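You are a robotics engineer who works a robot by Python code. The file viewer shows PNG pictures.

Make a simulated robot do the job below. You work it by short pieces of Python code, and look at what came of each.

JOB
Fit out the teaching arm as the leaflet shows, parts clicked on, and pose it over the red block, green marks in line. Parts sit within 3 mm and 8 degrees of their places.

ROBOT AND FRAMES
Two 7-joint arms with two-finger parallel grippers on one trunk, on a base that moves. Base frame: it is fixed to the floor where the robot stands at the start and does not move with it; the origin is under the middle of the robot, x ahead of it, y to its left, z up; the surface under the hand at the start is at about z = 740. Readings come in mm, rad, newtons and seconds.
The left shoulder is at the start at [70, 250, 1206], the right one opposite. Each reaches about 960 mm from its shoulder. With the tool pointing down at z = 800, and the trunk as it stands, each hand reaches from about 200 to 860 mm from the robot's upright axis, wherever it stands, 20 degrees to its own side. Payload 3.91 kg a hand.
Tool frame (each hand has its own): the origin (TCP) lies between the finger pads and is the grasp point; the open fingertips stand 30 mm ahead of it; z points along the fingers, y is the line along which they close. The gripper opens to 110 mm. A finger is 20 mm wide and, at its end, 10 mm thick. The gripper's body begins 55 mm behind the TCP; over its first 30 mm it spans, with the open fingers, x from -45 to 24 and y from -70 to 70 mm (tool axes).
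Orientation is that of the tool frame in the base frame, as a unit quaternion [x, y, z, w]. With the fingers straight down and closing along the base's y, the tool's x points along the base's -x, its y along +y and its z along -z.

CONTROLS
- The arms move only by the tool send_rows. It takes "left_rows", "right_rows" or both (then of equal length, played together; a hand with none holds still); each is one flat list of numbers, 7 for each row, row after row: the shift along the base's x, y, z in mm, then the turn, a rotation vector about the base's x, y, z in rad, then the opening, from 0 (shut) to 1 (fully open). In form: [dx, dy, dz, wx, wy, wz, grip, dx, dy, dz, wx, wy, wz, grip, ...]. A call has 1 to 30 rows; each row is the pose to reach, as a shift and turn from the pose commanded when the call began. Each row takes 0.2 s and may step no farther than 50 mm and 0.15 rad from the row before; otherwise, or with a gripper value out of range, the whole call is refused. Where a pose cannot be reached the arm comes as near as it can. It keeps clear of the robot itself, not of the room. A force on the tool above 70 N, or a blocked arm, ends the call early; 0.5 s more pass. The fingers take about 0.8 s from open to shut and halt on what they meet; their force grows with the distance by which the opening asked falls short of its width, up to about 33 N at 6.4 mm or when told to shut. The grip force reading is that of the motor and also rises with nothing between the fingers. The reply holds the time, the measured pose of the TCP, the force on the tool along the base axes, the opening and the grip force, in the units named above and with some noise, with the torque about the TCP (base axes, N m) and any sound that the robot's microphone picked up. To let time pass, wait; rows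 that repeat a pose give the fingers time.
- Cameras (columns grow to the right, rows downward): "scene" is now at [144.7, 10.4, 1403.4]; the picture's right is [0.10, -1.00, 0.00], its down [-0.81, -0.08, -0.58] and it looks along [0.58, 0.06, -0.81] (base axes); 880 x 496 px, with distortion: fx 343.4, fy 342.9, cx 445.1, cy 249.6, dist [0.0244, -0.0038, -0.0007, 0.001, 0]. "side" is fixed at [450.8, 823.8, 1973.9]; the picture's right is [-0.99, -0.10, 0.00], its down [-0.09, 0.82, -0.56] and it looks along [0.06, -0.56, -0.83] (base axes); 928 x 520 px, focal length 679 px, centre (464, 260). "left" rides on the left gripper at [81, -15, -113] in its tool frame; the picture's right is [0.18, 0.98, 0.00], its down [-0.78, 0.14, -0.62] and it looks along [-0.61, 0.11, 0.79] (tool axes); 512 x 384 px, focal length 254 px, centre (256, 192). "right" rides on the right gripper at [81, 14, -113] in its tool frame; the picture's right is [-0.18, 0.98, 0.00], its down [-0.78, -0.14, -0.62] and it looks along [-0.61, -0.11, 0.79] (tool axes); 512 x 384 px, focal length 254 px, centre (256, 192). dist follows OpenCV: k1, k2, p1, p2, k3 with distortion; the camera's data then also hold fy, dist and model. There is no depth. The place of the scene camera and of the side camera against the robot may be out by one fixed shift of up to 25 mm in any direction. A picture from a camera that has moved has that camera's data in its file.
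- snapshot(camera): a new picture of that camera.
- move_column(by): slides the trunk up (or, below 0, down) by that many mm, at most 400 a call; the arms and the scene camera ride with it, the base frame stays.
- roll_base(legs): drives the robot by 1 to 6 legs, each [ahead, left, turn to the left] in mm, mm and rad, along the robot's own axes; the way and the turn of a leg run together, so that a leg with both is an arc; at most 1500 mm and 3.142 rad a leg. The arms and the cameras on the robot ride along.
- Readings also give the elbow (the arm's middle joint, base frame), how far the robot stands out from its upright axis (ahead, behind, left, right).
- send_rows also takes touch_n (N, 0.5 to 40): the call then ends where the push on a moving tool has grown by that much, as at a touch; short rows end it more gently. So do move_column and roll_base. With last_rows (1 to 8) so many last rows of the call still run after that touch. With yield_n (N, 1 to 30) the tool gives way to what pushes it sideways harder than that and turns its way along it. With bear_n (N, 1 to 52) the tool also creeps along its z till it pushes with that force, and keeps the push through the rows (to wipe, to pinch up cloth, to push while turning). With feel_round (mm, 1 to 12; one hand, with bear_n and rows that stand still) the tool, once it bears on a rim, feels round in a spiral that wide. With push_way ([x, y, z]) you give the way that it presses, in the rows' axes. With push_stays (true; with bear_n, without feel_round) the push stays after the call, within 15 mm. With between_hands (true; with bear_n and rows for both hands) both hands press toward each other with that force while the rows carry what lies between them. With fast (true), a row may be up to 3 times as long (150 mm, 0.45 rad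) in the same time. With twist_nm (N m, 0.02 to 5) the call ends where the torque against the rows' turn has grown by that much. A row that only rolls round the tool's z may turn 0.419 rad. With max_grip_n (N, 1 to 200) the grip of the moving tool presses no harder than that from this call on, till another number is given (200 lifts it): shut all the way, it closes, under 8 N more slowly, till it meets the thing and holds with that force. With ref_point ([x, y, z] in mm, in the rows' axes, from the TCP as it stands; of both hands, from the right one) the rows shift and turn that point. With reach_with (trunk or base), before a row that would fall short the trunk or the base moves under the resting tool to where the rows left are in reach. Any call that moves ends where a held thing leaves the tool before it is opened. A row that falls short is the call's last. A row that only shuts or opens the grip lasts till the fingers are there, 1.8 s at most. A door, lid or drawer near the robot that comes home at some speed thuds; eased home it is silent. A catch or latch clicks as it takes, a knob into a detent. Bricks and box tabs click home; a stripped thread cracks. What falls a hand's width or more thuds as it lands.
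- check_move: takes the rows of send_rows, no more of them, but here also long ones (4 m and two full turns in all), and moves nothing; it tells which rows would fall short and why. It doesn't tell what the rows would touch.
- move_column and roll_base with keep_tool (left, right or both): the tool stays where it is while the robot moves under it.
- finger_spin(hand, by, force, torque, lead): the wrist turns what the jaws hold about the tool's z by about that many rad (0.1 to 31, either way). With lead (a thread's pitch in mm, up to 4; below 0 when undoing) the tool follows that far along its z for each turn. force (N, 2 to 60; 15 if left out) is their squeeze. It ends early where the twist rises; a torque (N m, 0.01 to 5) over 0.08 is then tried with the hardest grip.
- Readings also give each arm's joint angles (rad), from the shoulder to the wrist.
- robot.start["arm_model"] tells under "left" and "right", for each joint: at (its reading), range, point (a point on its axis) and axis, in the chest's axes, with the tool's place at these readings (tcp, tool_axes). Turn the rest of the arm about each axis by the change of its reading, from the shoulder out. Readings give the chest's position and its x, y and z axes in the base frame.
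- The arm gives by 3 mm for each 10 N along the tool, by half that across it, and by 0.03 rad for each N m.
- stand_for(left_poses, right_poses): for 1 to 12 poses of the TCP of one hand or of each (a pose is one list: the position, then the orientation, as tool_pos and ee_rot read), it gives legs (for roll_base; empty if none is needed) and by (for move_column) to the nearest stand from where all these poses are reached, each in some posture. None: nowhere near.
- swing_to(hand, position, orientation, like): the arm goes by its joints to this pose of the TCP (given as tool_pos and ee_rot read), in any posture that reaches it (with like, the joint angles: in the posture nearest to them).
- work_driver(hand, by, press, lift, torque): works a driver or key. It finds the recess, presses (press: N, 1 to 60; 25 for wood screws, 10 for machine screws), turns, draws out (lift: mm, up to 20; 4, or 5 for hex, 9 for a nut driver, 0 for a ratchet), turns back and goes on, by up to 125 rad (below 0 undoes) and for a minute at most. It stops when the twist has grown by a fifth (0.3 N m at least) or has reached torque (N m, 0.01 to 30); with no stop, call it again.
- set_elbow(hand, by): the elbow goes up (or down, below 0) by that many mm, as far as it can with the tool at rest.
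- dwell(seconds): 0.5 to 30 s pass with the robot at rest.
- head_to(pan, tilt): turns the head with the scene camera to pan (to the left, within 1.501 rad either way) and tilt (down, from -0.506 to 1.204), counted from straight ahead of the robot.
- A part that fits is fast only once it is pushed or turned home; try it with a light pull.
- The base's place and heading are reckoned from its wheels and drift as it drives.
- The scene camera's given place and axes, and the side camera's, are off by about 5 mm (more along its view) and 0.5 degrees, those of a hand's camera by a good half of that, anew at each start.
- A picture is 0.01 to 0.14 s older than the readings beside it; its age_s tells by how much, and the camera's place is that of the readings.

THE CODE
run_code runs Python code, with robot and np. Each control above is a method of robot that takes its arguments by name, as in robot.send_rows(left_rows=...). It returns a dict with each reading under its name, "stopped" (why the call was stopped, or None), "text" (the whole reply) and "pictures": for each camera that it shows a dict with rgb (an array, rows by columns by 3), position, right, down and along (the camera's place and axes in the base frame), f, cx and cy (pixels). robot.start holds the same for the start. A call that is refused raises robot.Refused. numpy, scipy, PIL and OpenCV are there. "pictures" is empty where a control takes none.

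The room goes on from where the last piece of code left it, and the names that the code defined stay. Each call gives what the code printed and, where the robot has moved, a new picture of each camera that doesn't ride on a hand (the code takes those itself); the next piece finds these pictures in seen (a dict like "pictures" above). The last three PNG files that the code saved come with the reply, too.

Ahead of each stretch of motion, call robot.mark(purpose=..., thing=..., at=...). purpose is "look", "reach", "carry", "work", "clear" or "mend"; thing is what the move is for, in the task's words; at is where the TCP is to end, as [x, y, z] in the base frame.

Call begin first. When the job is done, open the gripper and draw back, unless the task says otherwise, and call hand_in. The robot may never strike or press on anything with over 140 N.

Request:
begin()

```text
The code runs in /workdir/runs/start0.
time_s: 0.0
left_tool_pos: [532.4, 384.4, 1027.5]
left_ee_rot: [0.0, 1.0, -0.001, -0.001]
left_wrist_force: [-0.1, 0.6, 0.4]
left_torque: [0.03, 0.02, 0.0]
left_grip_width: 109.9
left_grip_force: 0.0
left_joint angles: [0.89, 1.021, -0.648, 1.913, 1.339, -1.969, 0.684]
left_elbow: [251.7, 584.6, 1078.0]
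right_tool_pos: [605.7, -62.8, 1043.4]
right_ee_rot: [0.0, 1.0, -0.001, -0.002]
right_wrist_force: [-0.3, 0.6, 0.0]
right_torque: [-0.01, 0.02, 0.0]
right_grip_width: 110.3
right_grip_force: 0.1
right_joint angles: [1.351, 0.377, -1.189, 1.607, -1.777, 1.871, -1.983]
right_elbow: [440.3, -381.7, 1129.8]
trunk travel left (down, up): [-641.0, 299.0]
robot x, y, heading: [-4.2, -2.5, 0.003]
stands out: [657.0, 290.0, 673.0, 459.0]
chest position: [4.5, 1.6, 1206.1]
chest axes: [[1.0, 0.0, -0.004], [0.0, 1.0, -0.0011], [0.004, 0.0011, 1.0]]
head pan, tilt: [0.098, 0.946]
at 0 s; pictures: scene, side
```

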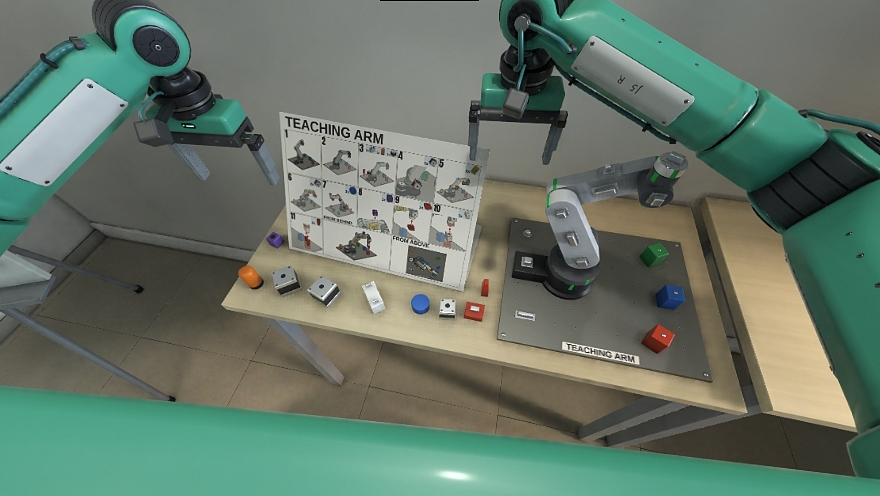

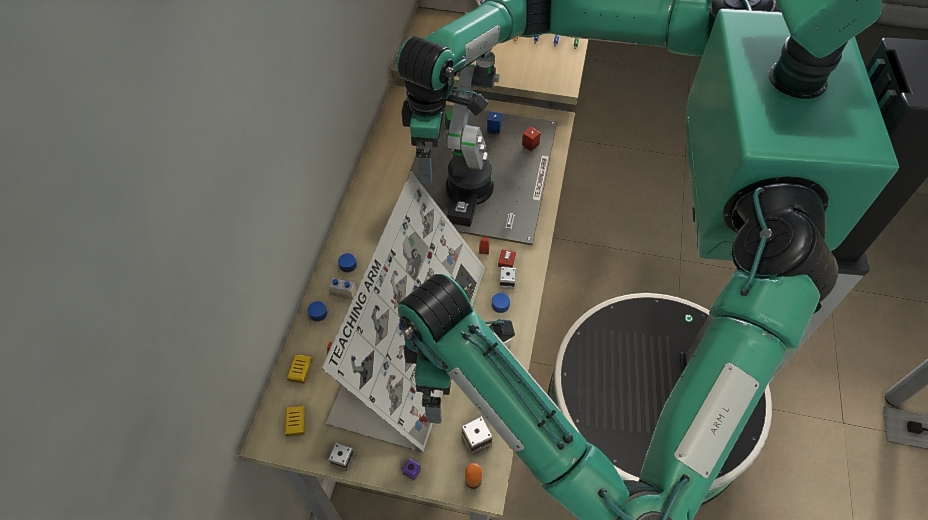

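```python
from PIL import Image
import json
print(robot.start.keys())
print(robot.start["arm_model"])
P={}
for c in ["scene","side","left","right"]:
    r=robot.snapshot(camera=c)
    p=r["pictures"][c]; P[c]=p
    print(c,{k:v for k,v in p.items() if k!="rgb"})
def crop(p,box,s,name):
    im=Image.fromarray(p["rgb"].astype(np.uint8)).crop(box)
    im=im.resize((int(im.width*s),int(im.height*s)),Image.LANCZOS); im.save(name); return im
crop(P["scene"],(270,100,500,300),5,"a.png")
crop(P["left"],(0,0,512,384),2,"b.png")
crop(P["right"],(0,0,512,384),2,"c.png")
```

```text
dict_keys(['stopped', 'text', 'time_s', 'left_tool_pos', 'left_ee_rot', 'left_wrist_force', 'left_torque', 'left_grip_width', 'left_grip_force', 'left_joint angles', 'left_elbow', 'right_tool_pos', 'right_ee_rot', 'right_wrist_force', 'right_torque', 'right_grip_width', 'right_grip_force', 'right_joint angles', 'right_elbow', 'trunk travel left (down, up)', 'robot x, y, heading', 'stands out', 'chest position', 'chest axes', 'head pan, tilt', 'pictures', 'arm_model'])
{'left': {'at': [0.88959, 1.02137, -0.64682, 1.91358, 1.33849, -1.96873, 0.68434], 'range': [[-1.15192, 2.96706], [-0.40143, 2.56563], [-2.56563, 2.56563], [0.03491, 2.51327], [-2.86234, 2.86234], [-2.00713, 2.00713], [-3.00197, 3.00197]], 'point': [[65.2, 173.0, 0.8], [65.2, 248.6, 0.9], [114.0, 351.0, -38.3], [246.0, 583.6, -123.6], [343.9, 528.5, -81.4], [522.9, 381.7, 17.2], [523.3, 381.8, -37.8]], 'axis': [[0.0, -1.0, -0.0011], [0.6266, -0.0009, 0.7794], [-0.4069, -0.8532, 0.3262], [0.1528, -0.4157, -0.8966], [-0.7114, 0.5835, -0.3917], [-0.6324, -0.7746, -0.0054], [-0.007, -0.0013, 1.0]], 'slides': [False, False, False, False, False, False, False], 'tcp': [524.2, 381.9, -172.8], 'tool_axes': [[-1.0, 0.0002, -0.007], [0.0002, 1.0, 0.0013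], [0.007, 0.0013, -1.0]]}, 'right': {'at': [1.35106, 0.37734, -1.18787, 1.60745, -1.77605, 1.87134, -1.98252], 'range': [[-1.15192, 2.96706], [-0.40143, 2.56563], [-2.56563, 2.56563], [0.03491, 2.51327], [-2.86234, 2.86234], [-2.00713, 2.00713], [-3.00197, 3.00197]], 'point': [[65.2, -175.8, 0.4], [65.2, -251.4, 0.3], [174.2, -295.5, -23.6], [436.7, -381.4, -73.6], [500.2, -284.5, -41.9], [595.9, -64.4, 33.5], [596.3, -64.3, -21.5]], 'axis': [[0.0, -1.0, -0.0011], [-0.2141, 0.0011, -0.9768], [0.9081, -0.3682, -0.1995], [0.0642, -0.3483, 0.9352], [0.3803, 0.8749, 0.2998], [-0.9163, 0.4004, -0.0058], [0.0069, 0.0012, -1.0]], 'slides': [False, False, False, False, False, False, False], 'tcp': [597.2, -64.2, -156.5], 'tool_axes': [[-1.0, 0.0002, -0.0069], [0.0002, 1.0, 0.0012], [0.0069, 0.0012, -1.0]]}}
scene {'position': array([ 144.7,   10.4, 1403.4]), 'right': array([ 9.830e-02, -9.952e-01,  7.000e-04]), 'down': array([-0.8099, -0.0805, -0.581 ]), 'along': array([ 0.5782,  0.0565, -0.8139]), 'f': 343.4, 'cx': 445.1, 'cy': 249.6, 'fy': 342.9, 'dist': array([ 0.0244, -0.0038, -0.0007,  0.001 ,  0.    ]), 'model': 'radial', 'age_s': 0.113}
side {'position': array([ 450.8,  823.8, 1973.9]), 'right': array([-0.9946, -0.1034,  0.    ]), 'down': array([-0.0854,  0.8212, -0.5642]), 'along': array([ 0.0584, -0.5612, -0.8256]), 'f': 678.8, 'cx': 464.0, 'cy': 260.0, 'age_s': 0.133}
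left {'position': array([ 452.6,  369.4, 1140.6]), 'right': array([-0.1775,  0.9841, -0.002 ]), 'down': array([0.7764, 0.1413, 0.6141]), 'along': array([ 0.6048,  0.1075, -0.7892]), 'f': 254.3, 'cx': 256.0, 'cy': 192.0, 'age_s': 0.117}
right {'position': array([ 523.8,  -46.5, 1156.3]), 'right': array([1.794e-01, 9.838e-01, 1.000e-04]), 'down': array([ 0.7754, -0.1415,  0.6154]), 'along': array([ 0.6055, -0.1103, -0.7882]), 'f': 254.3, 'cx': 256.0, 'cy': 192.0, 'age_s': 0.124}
at 0 s; pictures: a.png, b.png, c.png
```

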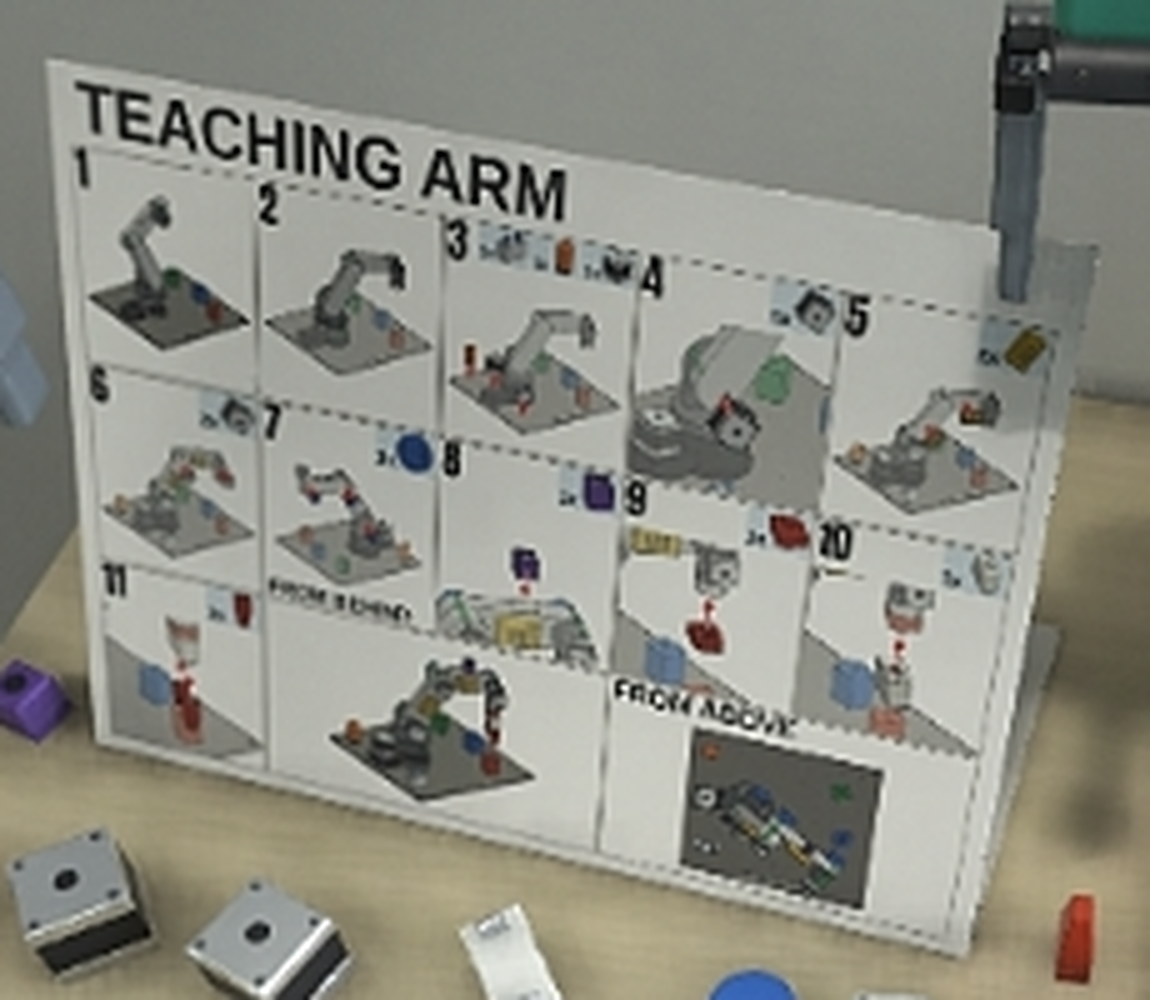

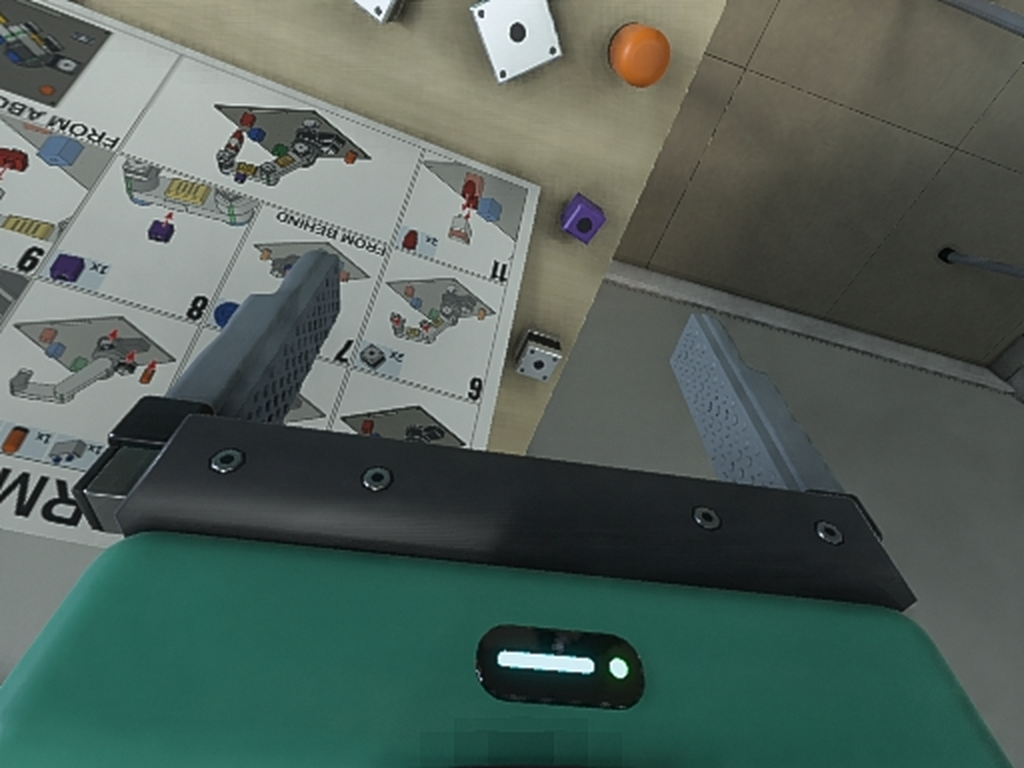

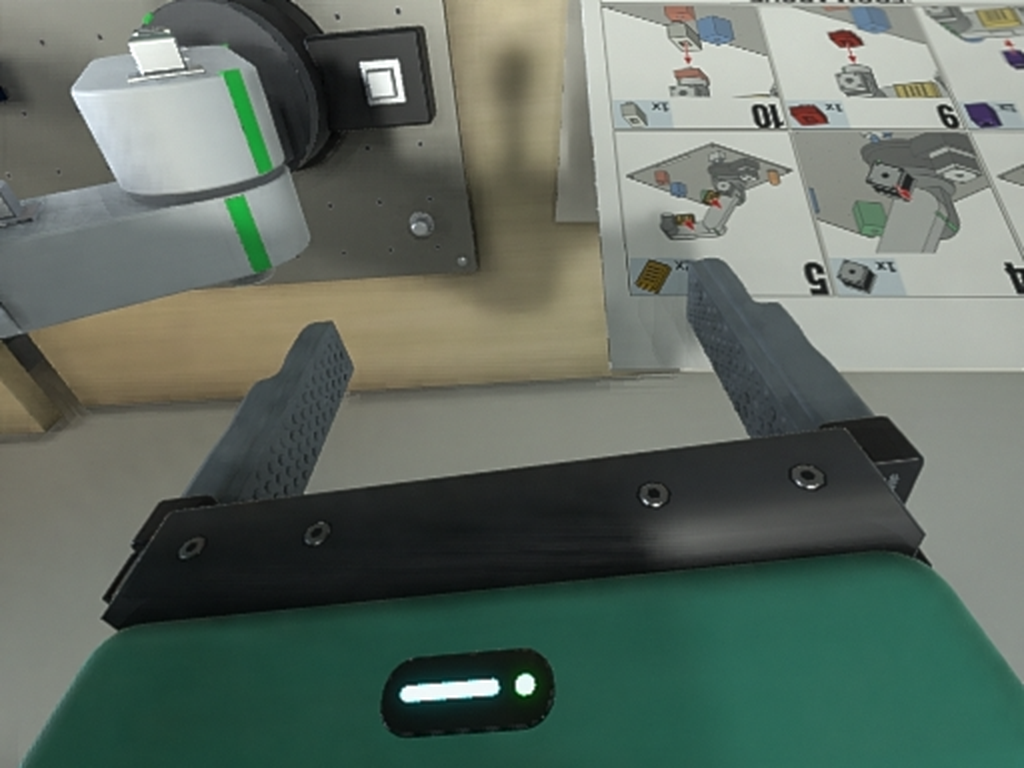

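```python
import cv2
def snap(c,n=4):
    acc=None
    for i in range(n):
        p=robot.snapshot(camera=c)["pictures"][c]
        acc=p["rgb"].astype(np.float32) if acc is None else acc+p["rgb"]
    p=dict(p); p["rgb"]=np.clip(acc/n+0.5,0,255).astype(np.uint8); return p
def crop(p,box,s,name,rot=False):
    im=Image.fromarray(p["rgb"].astype(np.uint8)).crop(box)
    im=im.resize((int(im.width*s),int(im.height*s)),Image.BICUBIC)
    if rot: im=im.rotate(180)
    im.save(name); return im
for c in ["scene","side","left","right"]: P[c]=snap(c,6)
crop(P["left"],(0,0,320,280),4,"a.png",True)
crop(P["right"],(290,0,512,190),6,"b.png",True)
crop(P["scene"],(480,130,730,390),4.5,"c.png")
```

```text
at 0 s; pictures: a.png, b.png, c.png
```

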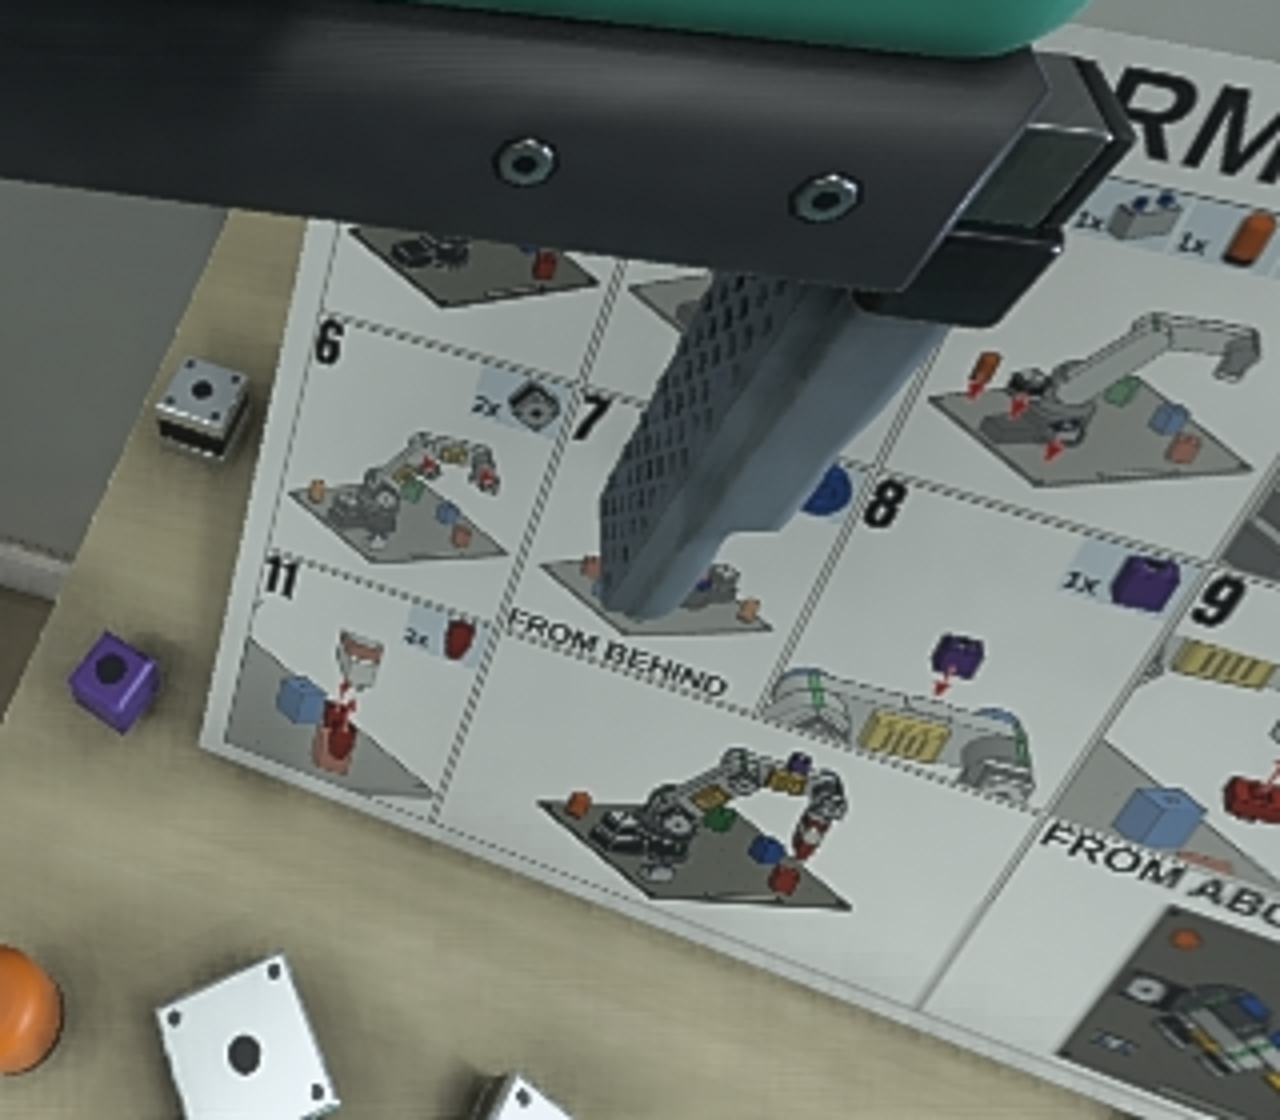

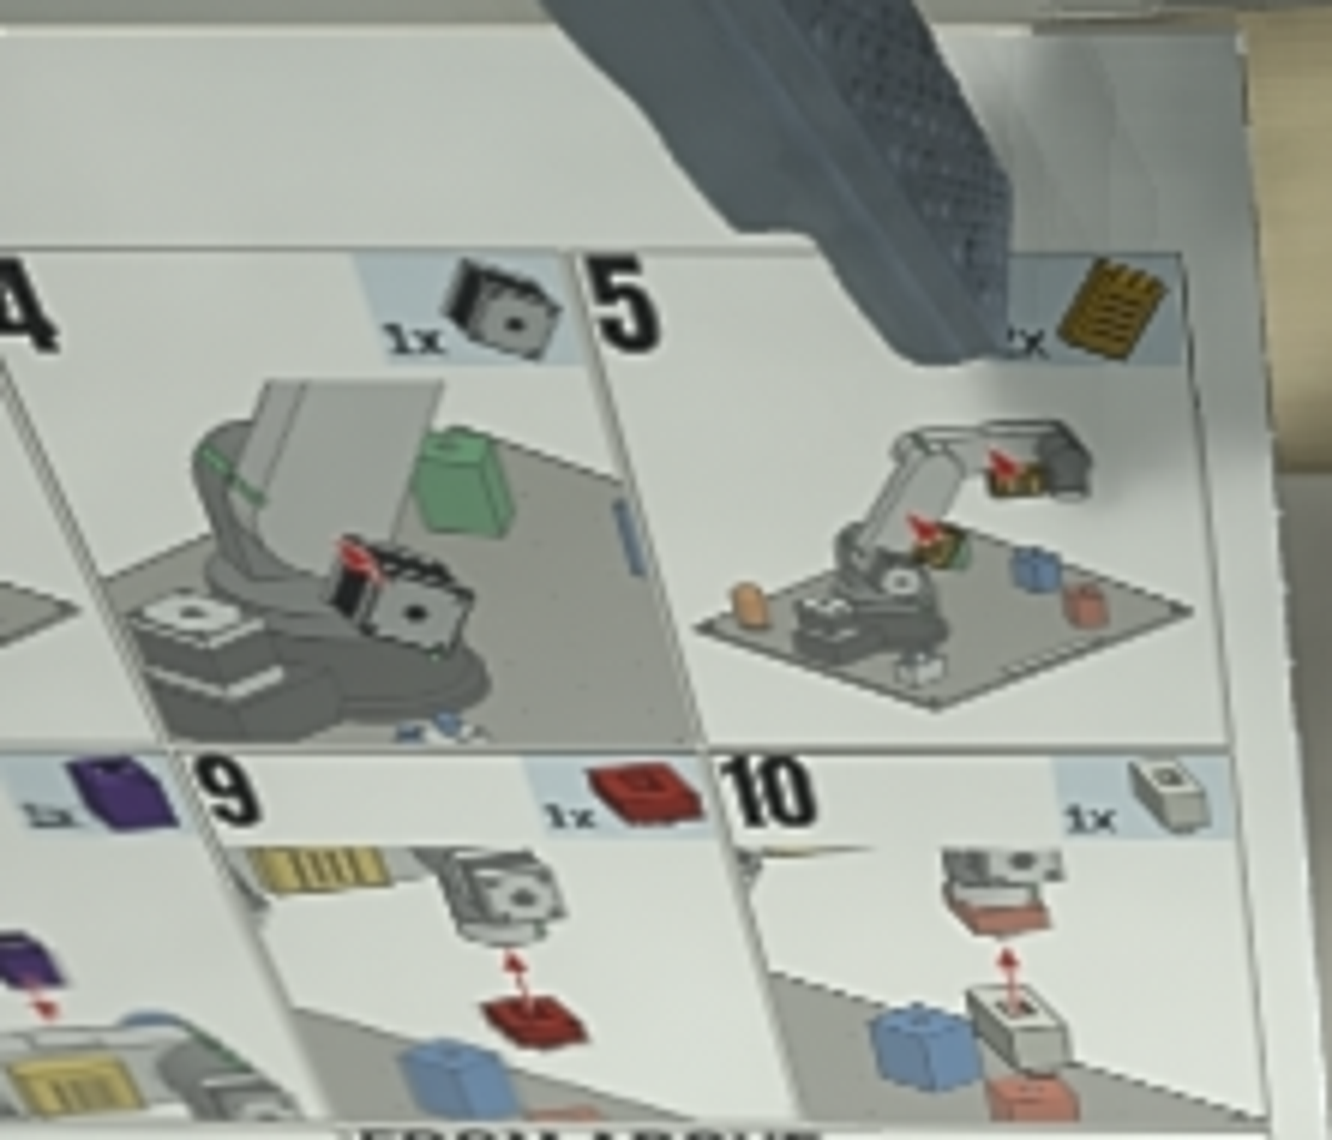

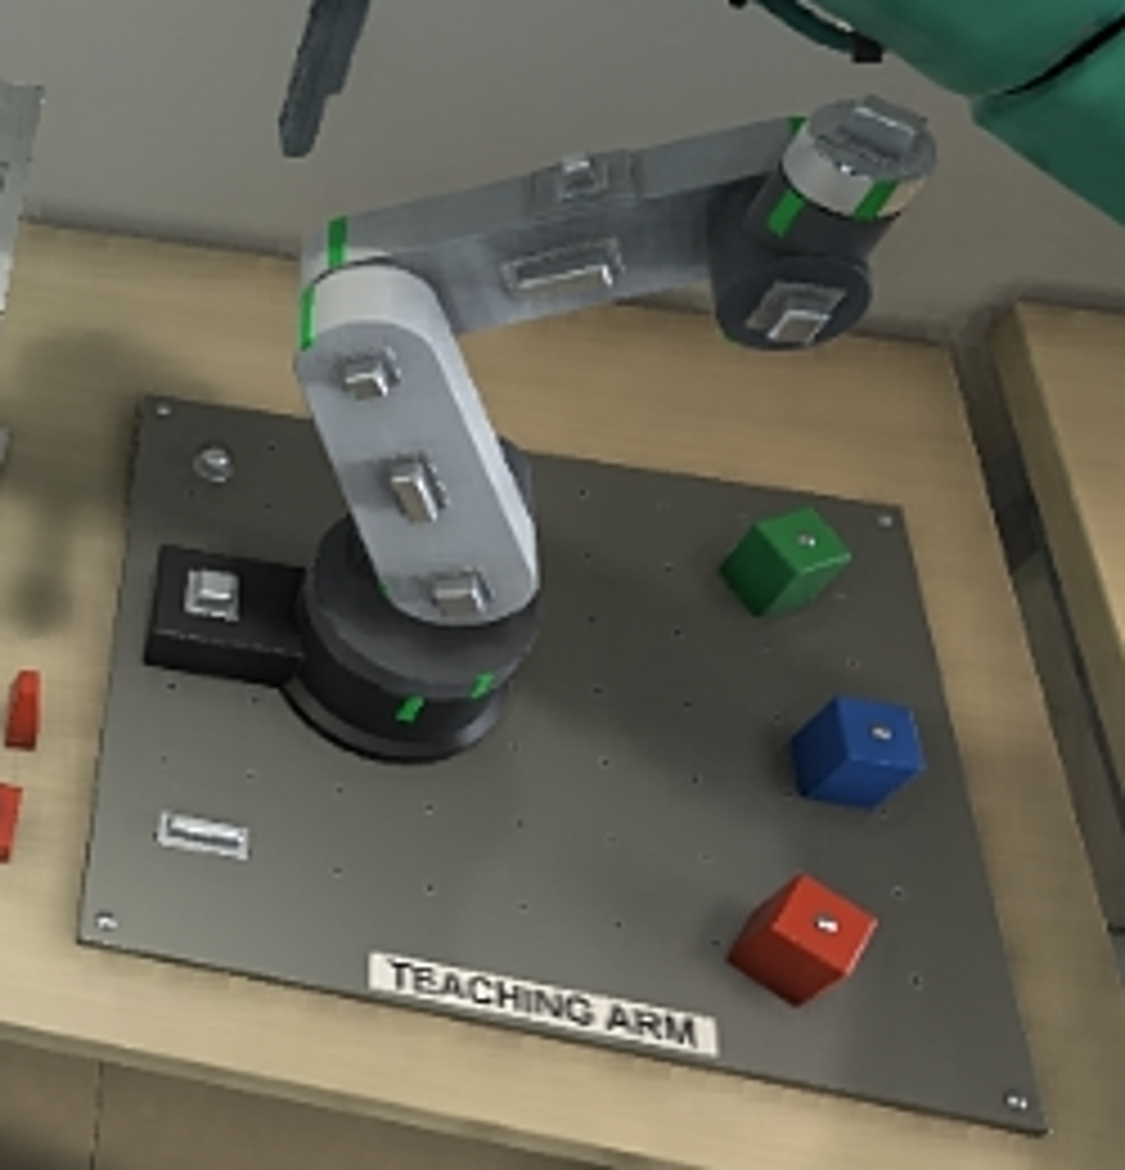

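```python
crop(P["side"],(230,160,570,520),3.6,"a.png")
crop(P["side"],(390,30,590,260),5.5,"b.png")
crop(P["scene"],(220,215,510,335),5,"c.png")
```

```text
at 0 s; pictures: a.png, b.png, c.png
```

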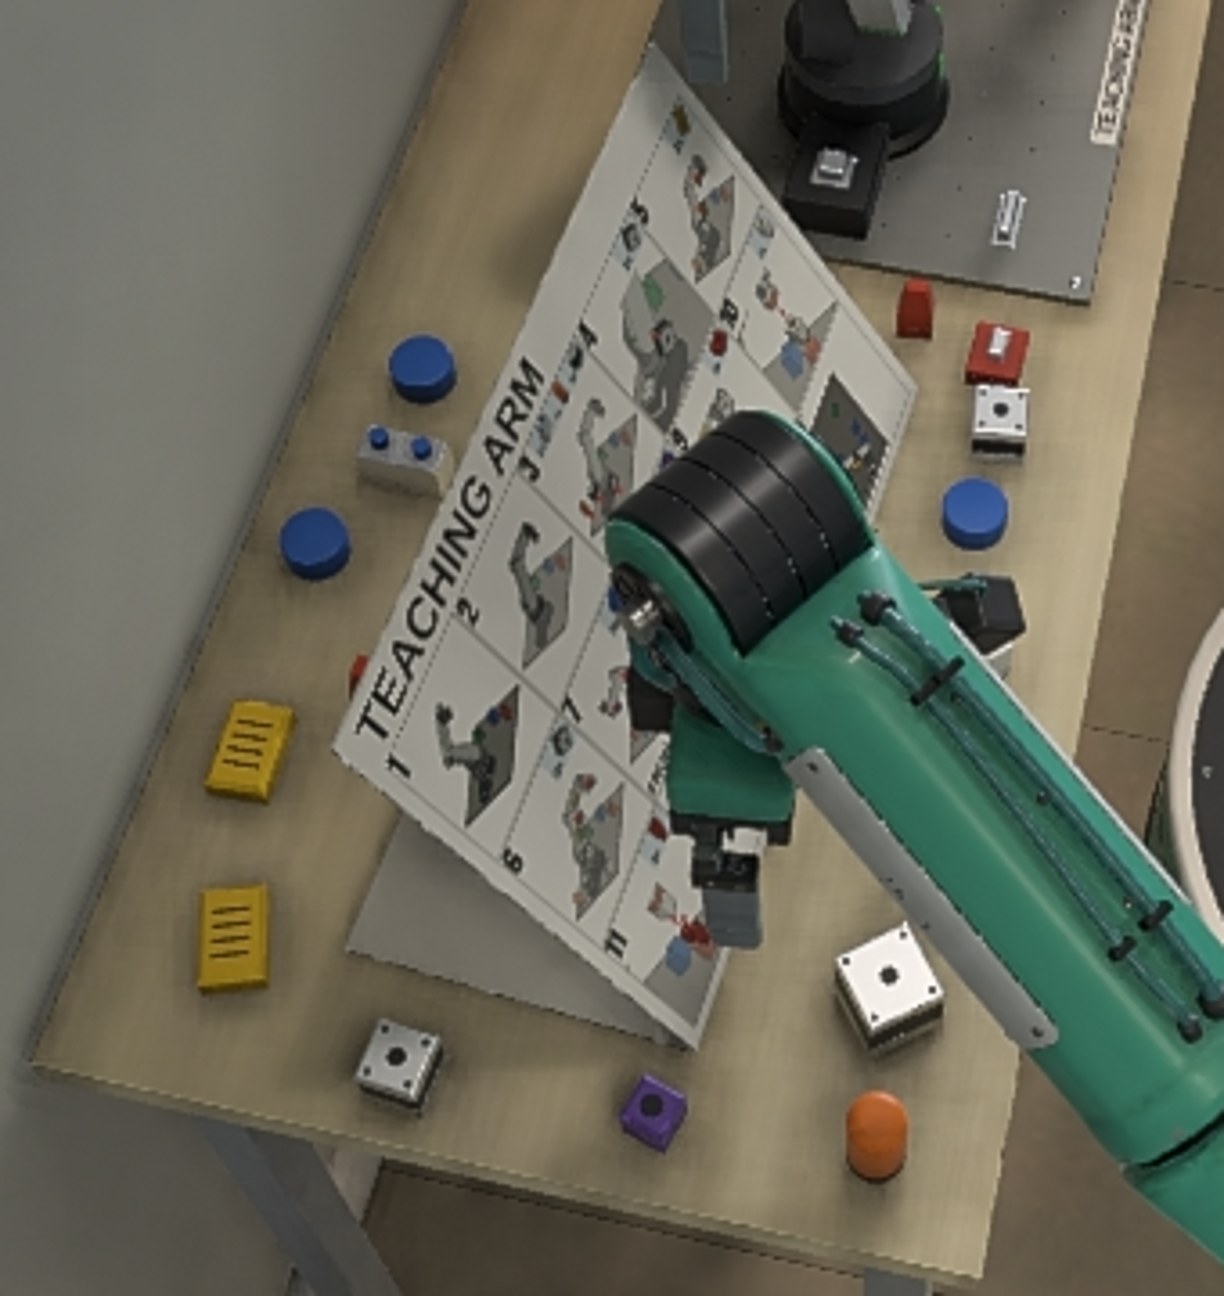

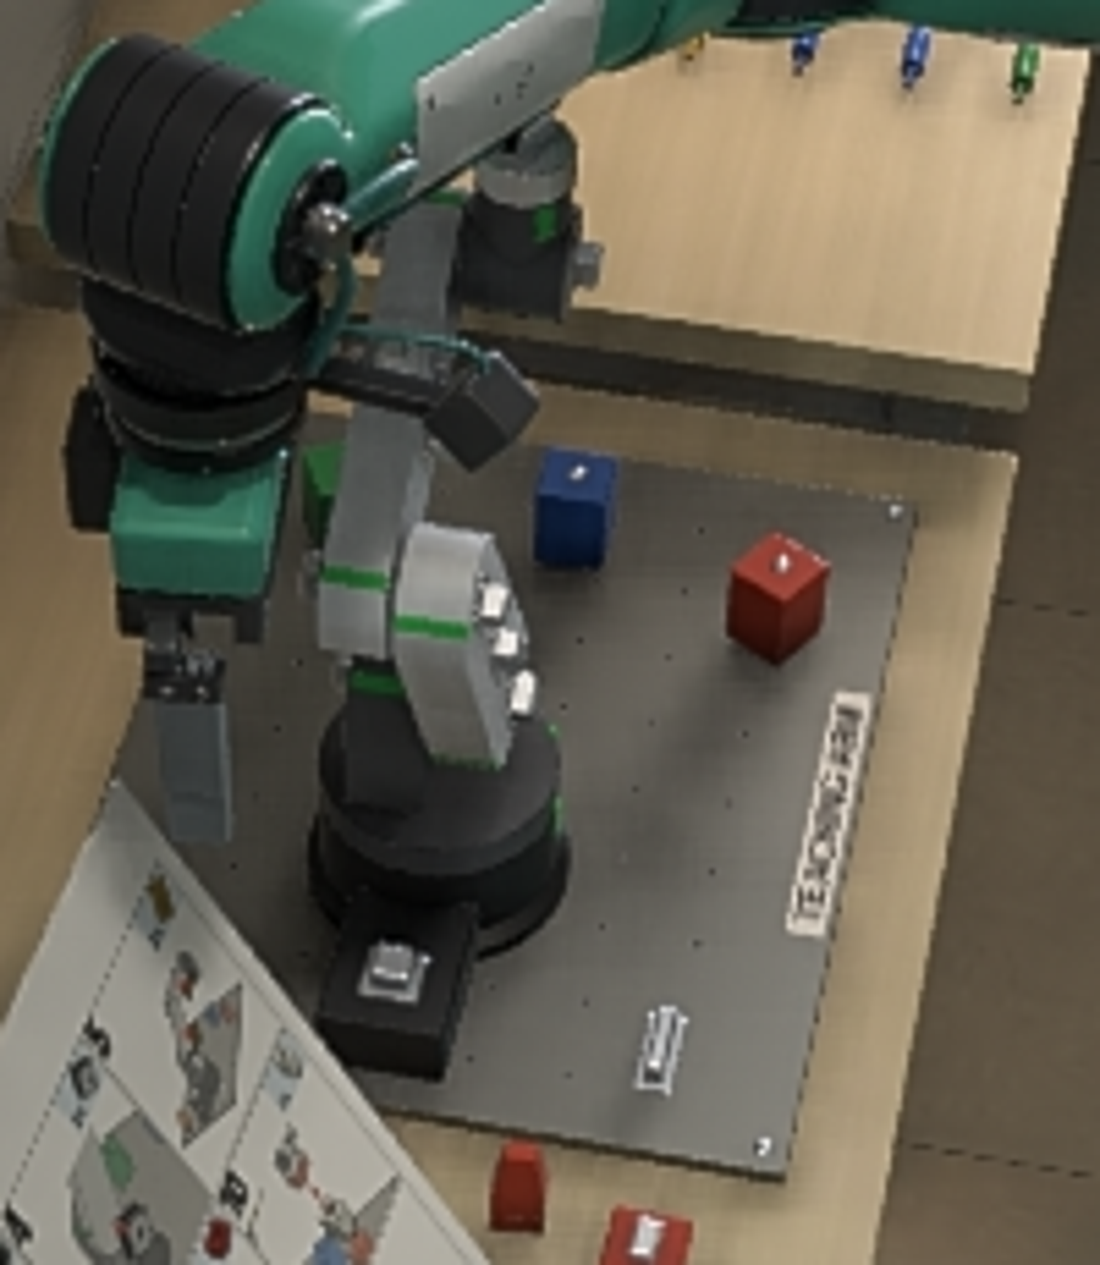

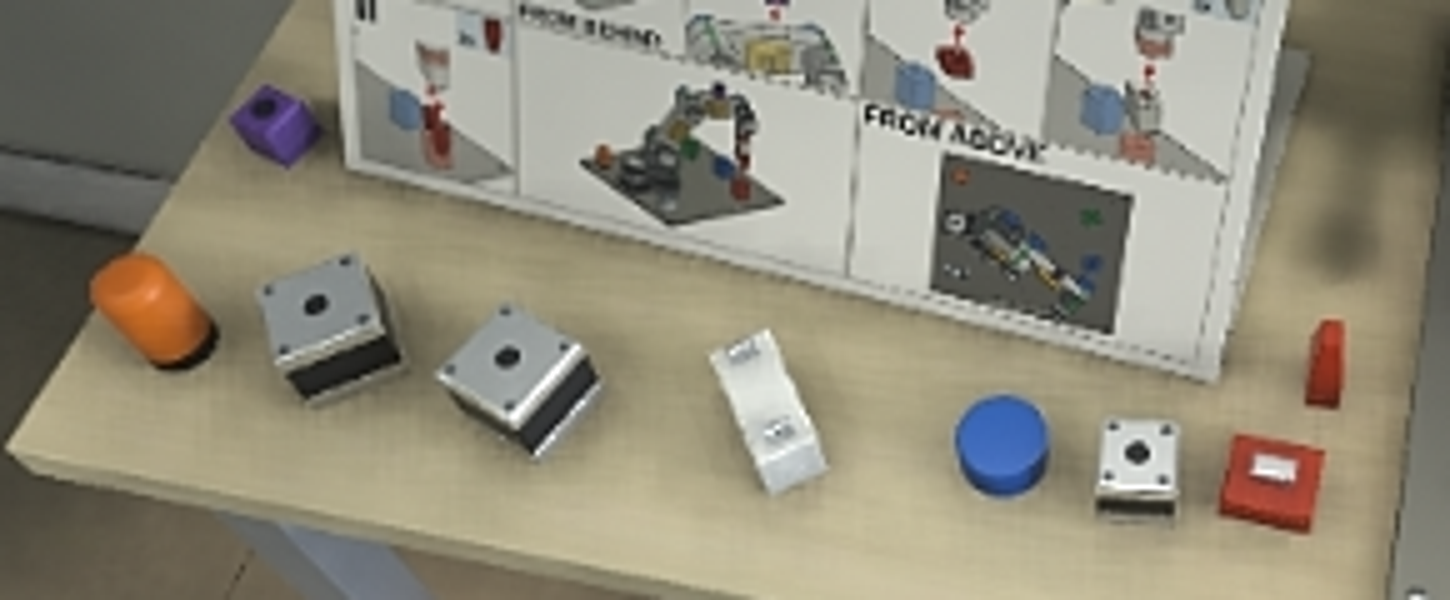

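```python
from scipy.spatial.transform import Rotation as Rot
np.set_printoptions(precision=1,suppress=True,linewidth=160)
def camR(p): 
    M=np.array([p["right"],p["down"],p["along"]],float).T
    u,s,vt=np.linalg.svd(M); return u@vt
def camK(p): return np.array([[p["f"],0,p["cx"]],[0,p.get("fy",p["f"]),p["cy"]],[0,0,1.]])
def ray(p,u,v):
    if "dist" in p:
        x=cv2.undistortPoints(np.array([[[u,v]]],float),camK(p),np.array(p["dist"],float))[0,0]
    else: x=[(u-p["cx"])/p["f"],(v-p["cy"])/p["f"]]
    d=camR(p)@np.array([x[0],x[1],1.]); return np.array(p["position"],float),d/np.linalg.norm(d)
def proj(p,X):
    X=np.atleast_2d(np.array(X,float)); Y=(X-p["position"])@camR(p)
    x=Y[:,0]/Y[:,2]; y=Y[:,1]/Y[:,2]
    if "dist" in p:
        k1,k2,p1,p2,k3=p["dist"]; r2=x*x+y*y; g=1+k1*r2+k2*r2*r2+k3*r2**3
        x,y=x*g+2*p1*x*y+p2*(r2+2*x*x), y*g+p1*(r2+2*y*y)+2*p2*x*y
    return np.c_[p["f"]*x+p["cx"],p.get("fy",p["f"])*y+p["cy"]]
def onz(p,u,v,z):
    o,d=ray(p,u,v); return o+d*(z-o[2])/d[2]
def tri(*obs):
    A=np.zeros((3,3));b=np.zeros(3);R=[]
    for p,u,v in obs:
        o,d=ray(p,u,v); M=np.eye(3)-np.outer(d,d); A+=M;b+=M@o;R.append((M,o))
    X=np.linalg.solve(A,b); return X,np.array([np.linalg.norm(M@(X-o)) for M,o in R])
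P0=dict(P)
S,D,L,R_=P["scene"],P["side"],P["left"],P["right"]
sc=lambda x,y:(S,480+x/4.5,130+y/4.5)
sd=lambda x,y:(D,390+x/5.5,30+y/5.5)
sa=lambda x,y:(D,230+x/3.6,160+y/3.6)
sp=lambda x,y:(S,220+x/5,215+y/5)
print("screw FL",tri(sc(105,921),sd(763,1145)))
print("screw FR",tri(sc(1016,1101),sd(895,511)))
print("red top",tri(sc(826,923),sd(783,562)))
print("blue top",tri(sc(881,732),sd(578,472)))
print("base peg",tri(sc(210,585),sd(393,957),(R_,381/2,84/2)))
print("sw peg",tri(sc(203,832),sd(660,1045)))
print("lamp peg",tri(sc(212,460),(R_,421/2,224/2)))
print("screw BL",tri(sc(163,410),(R_,462/2,261/2)))
print("elbow peg",tri(sc(365,385),sd(495,602)))
print("mid peg",tri(sc(412,497),sd(505,642)))
print("sh peg",tri(sc(455,600),sd(522,692)))
print("wr peg",tri(sc(803,325),sd(595,262)))
print("bigmot1",tri(sp(315,304),sa(888,975),(L,517/2,32/2)))
print("smallmot",tri(sp(1137,453),sa(1001,409)))
print("purple",tri(sp(263,108),sa(652,1105),(L,585/2,226/2)))
print("smallmot2",tri(sa(396,1056),(L,538/2,359/2)))
for n,(x,y,z) in dict(cap1=(422,362,752),cap2=(315,537,752),cap3=(974,507,752),sw=(400,445,770),y1=(250,745,750),y2=(233,933,750),f1=(915,330,740),f2=(358,670,760),fl=(997,345,755),lamp=(877,1160,740),t1=(28,1065,740),t2=(982,1275,740),t3=(465,0,740),lb1=(697,1048,740),lb2=(917,388,740),foot=(347,949,740)).items():
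    print(n,onz(*sa(x,y),z))
print("leaf TL",tri((S,270+50/5,100+60/5),sa(333,748)),"TR",tri((S,270+1098/5,100+245/5),sa(652,42)))
```

```text
screw FL (array([403.6, -74.7, 764.7]), array([4.6, 4.6]))
screw FR (array([ 361.3, -420.6,  782.2]), array([3.5, 3.5]))
red top (array([ 411. , -346.1,  818.9]), array([3.2, 3.2]))
blue top (array([ 502.6, -394.1,  816. ]), array([2.4, 2.4]))
base peg (array([ 556.1, -124.2,  805.5]), array([5.1, 4.4, 7.6]))
sw peg (array([ 447.5, -117.1,  769.8]), array([4.2, 4.2]))
lamp peg (array([ 644.6, -131.1,  794.5]), array([4.4, 4.4]))
screw BL (array([ 681. , -109.4,  787.6]), array([5., 5.]))
elbow peg (array([ 518.8, -135.6,  993.6]), array([0.6, 0.6]))
mid peg (array([ 516.4, -168.9,  937.3]), array([0.5, 0.5]))
sh peg (array([ 511.9, -202.2,  876.7]), array([0.8, 0.8]))
wr peg (array([ 493.2, -242.4, 1061.3]), array([0.5, 0.5]))
bigmot1 (array([475. , 380.5, 788.7]), array([5.6, 6.5, 6.4]))
smallmot (array([443.3,  37.9, 786.8]), array([4.8, 4.8]))
purple (array([585. , 453. , 769.1]), array([6.2, 5.1, 6.8]))
smallmot2 (array([718.4, 441.2, 750.1]), array([0.1, 0.1]))
cap1 [790.1  21.  752. ]
cap2 [827.1 147.8 752. ]
cap3 [450.3  88.3 752. ]
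sw [786.2  91.8 770. ]
y1 [833.6 279.5 750. ]
y2 [816.7 385.8 750. ]
f1 [495.8 -41.8 740. ]
f2 [781.9 233.2 760. ]
fl [444.8 -25.4 755. ]
lamp [470.7 465.  740. ]
t1 [906.7 462.  740. ]
t2 [414.6 514.9 740. ]
t3 [ 824.  -283.3  740. ]
lb1 [568.  417.9 740. ]
lb2 [490.9   0.9 740. ]
foot [758.  384.6 740. ]
leaf TL (array([ 718.1,  391. , 1009.6]), array([2., 2.])) TR (array([ 638.7,  -17.5, 1017.4]), array([1.7, 1.7]))
at 0 s; pictures: none, as the robot has not moved
```

```python
import time
from PIL import ImageDraw
def zoom(p,box,s,name=None,pts=None,lines=None,step=10,gain=1.0,gamma=1.0):
    x0,y0,x1,y1=box
    a=p["rgb"].astype(np.float32)/255
    a=np.clip(a*gain,0,1)**gamma
    im=Image.fromarray((a*255).astype(np.uint8)).crop(box).resize((int((x1-x0)*s),int((y1-y0)*s)),Image.BICUBIC)
    d=ImageDraw.Draw(im)
    if step:
        for x in range(-(-x0//step)*step,x1,step):
            d.line([((x-x0)*s,0),((x-x0)*s,6)],fill=(255,255,0)); d.text(((x-x0)*s+2,6),str(x),fill=(255,255,0))
        for y in range(-(-y0//step)*step,y1,step):
            d.line([(0,(y-y0)*s),(6,(y-y0)*s)],fill=(255,255,0)); d.text((8,(y-y0)*s-5),str(y),fill=(255,255,0))
    if lines is not None:
        for ln in lines:
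            col=(255,0,255)
            if isinstance(ln,tuple): ln,col=ln
            ln=np.asarray(ln,float)
            if (((ln-p["position"])@p["along"])<5).any(): continue
            q=(proj(p,ln)-[x0,y0])*s; d.line([tuple(t) for t in q],fill=col,width=1)
    if pts is not None:
        for q in (proj(p,pts)-[x0,y0])*s: 
            d.line([(q[0]-4,q[1]),(q[0]+4,q[1])],fill=(0,255,255)); d.line([(q[0],q[1]-4),(q[0],q[1]+4)],fill=(0,255,255))
    if name: im.save(name)
    return im
def tile(ims,name,cols=2):
    w=max(i.width for i in ims);h=max(i.height for i in ims);rows=-(-len(ims)//cols)
    T=Image.new("RGB",(w*min(cols,len(ims)),h*rows))
    for k,i in enumerate(ims): T.paste(i,((k%cols)*w,(k//cols)*h))
    T.save(name)
def rect(p,O,U,V,w,h,s):
    # plane picture: O + U*a + V*b, a in 0..w, b in 0..h, s px per mm
    a,b=np.meshgrid((np.arange(int(w*s))+.5)/s,(np.arange(int(h*s))+.5)/s)
    X=np.array(O,float)+a.reshape(-1,1)*U+b.reshape(-1,1)*V
    q=proj(p,X).astype(np.float32)-.5
    return cv2.remap(p["rgb"],q[:,0].reshape(a.shape),q[:,1].reshape(a.shape),cv2.INTER_CUBIC)
tile([zoom(S,(140,120,300,200),6),zoom(S,(440,90,580,175),6),zoom(D,(400,360,470,430),7),zoom(D,(395,130,465,200),7)],"a.png")
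tile([zoom(L,(130,110,220,220),7),zoom(L,(320,145,430,255),7),zoom(R_,(90,145,200,255),7),zoom(R_,(330,115,440,225),7)],"b.png")
crop(P["side"],(500,0,928,520),2.5,"c.png")
```

```text
at 0 s; pictures: a.png, b.png, c.png
```

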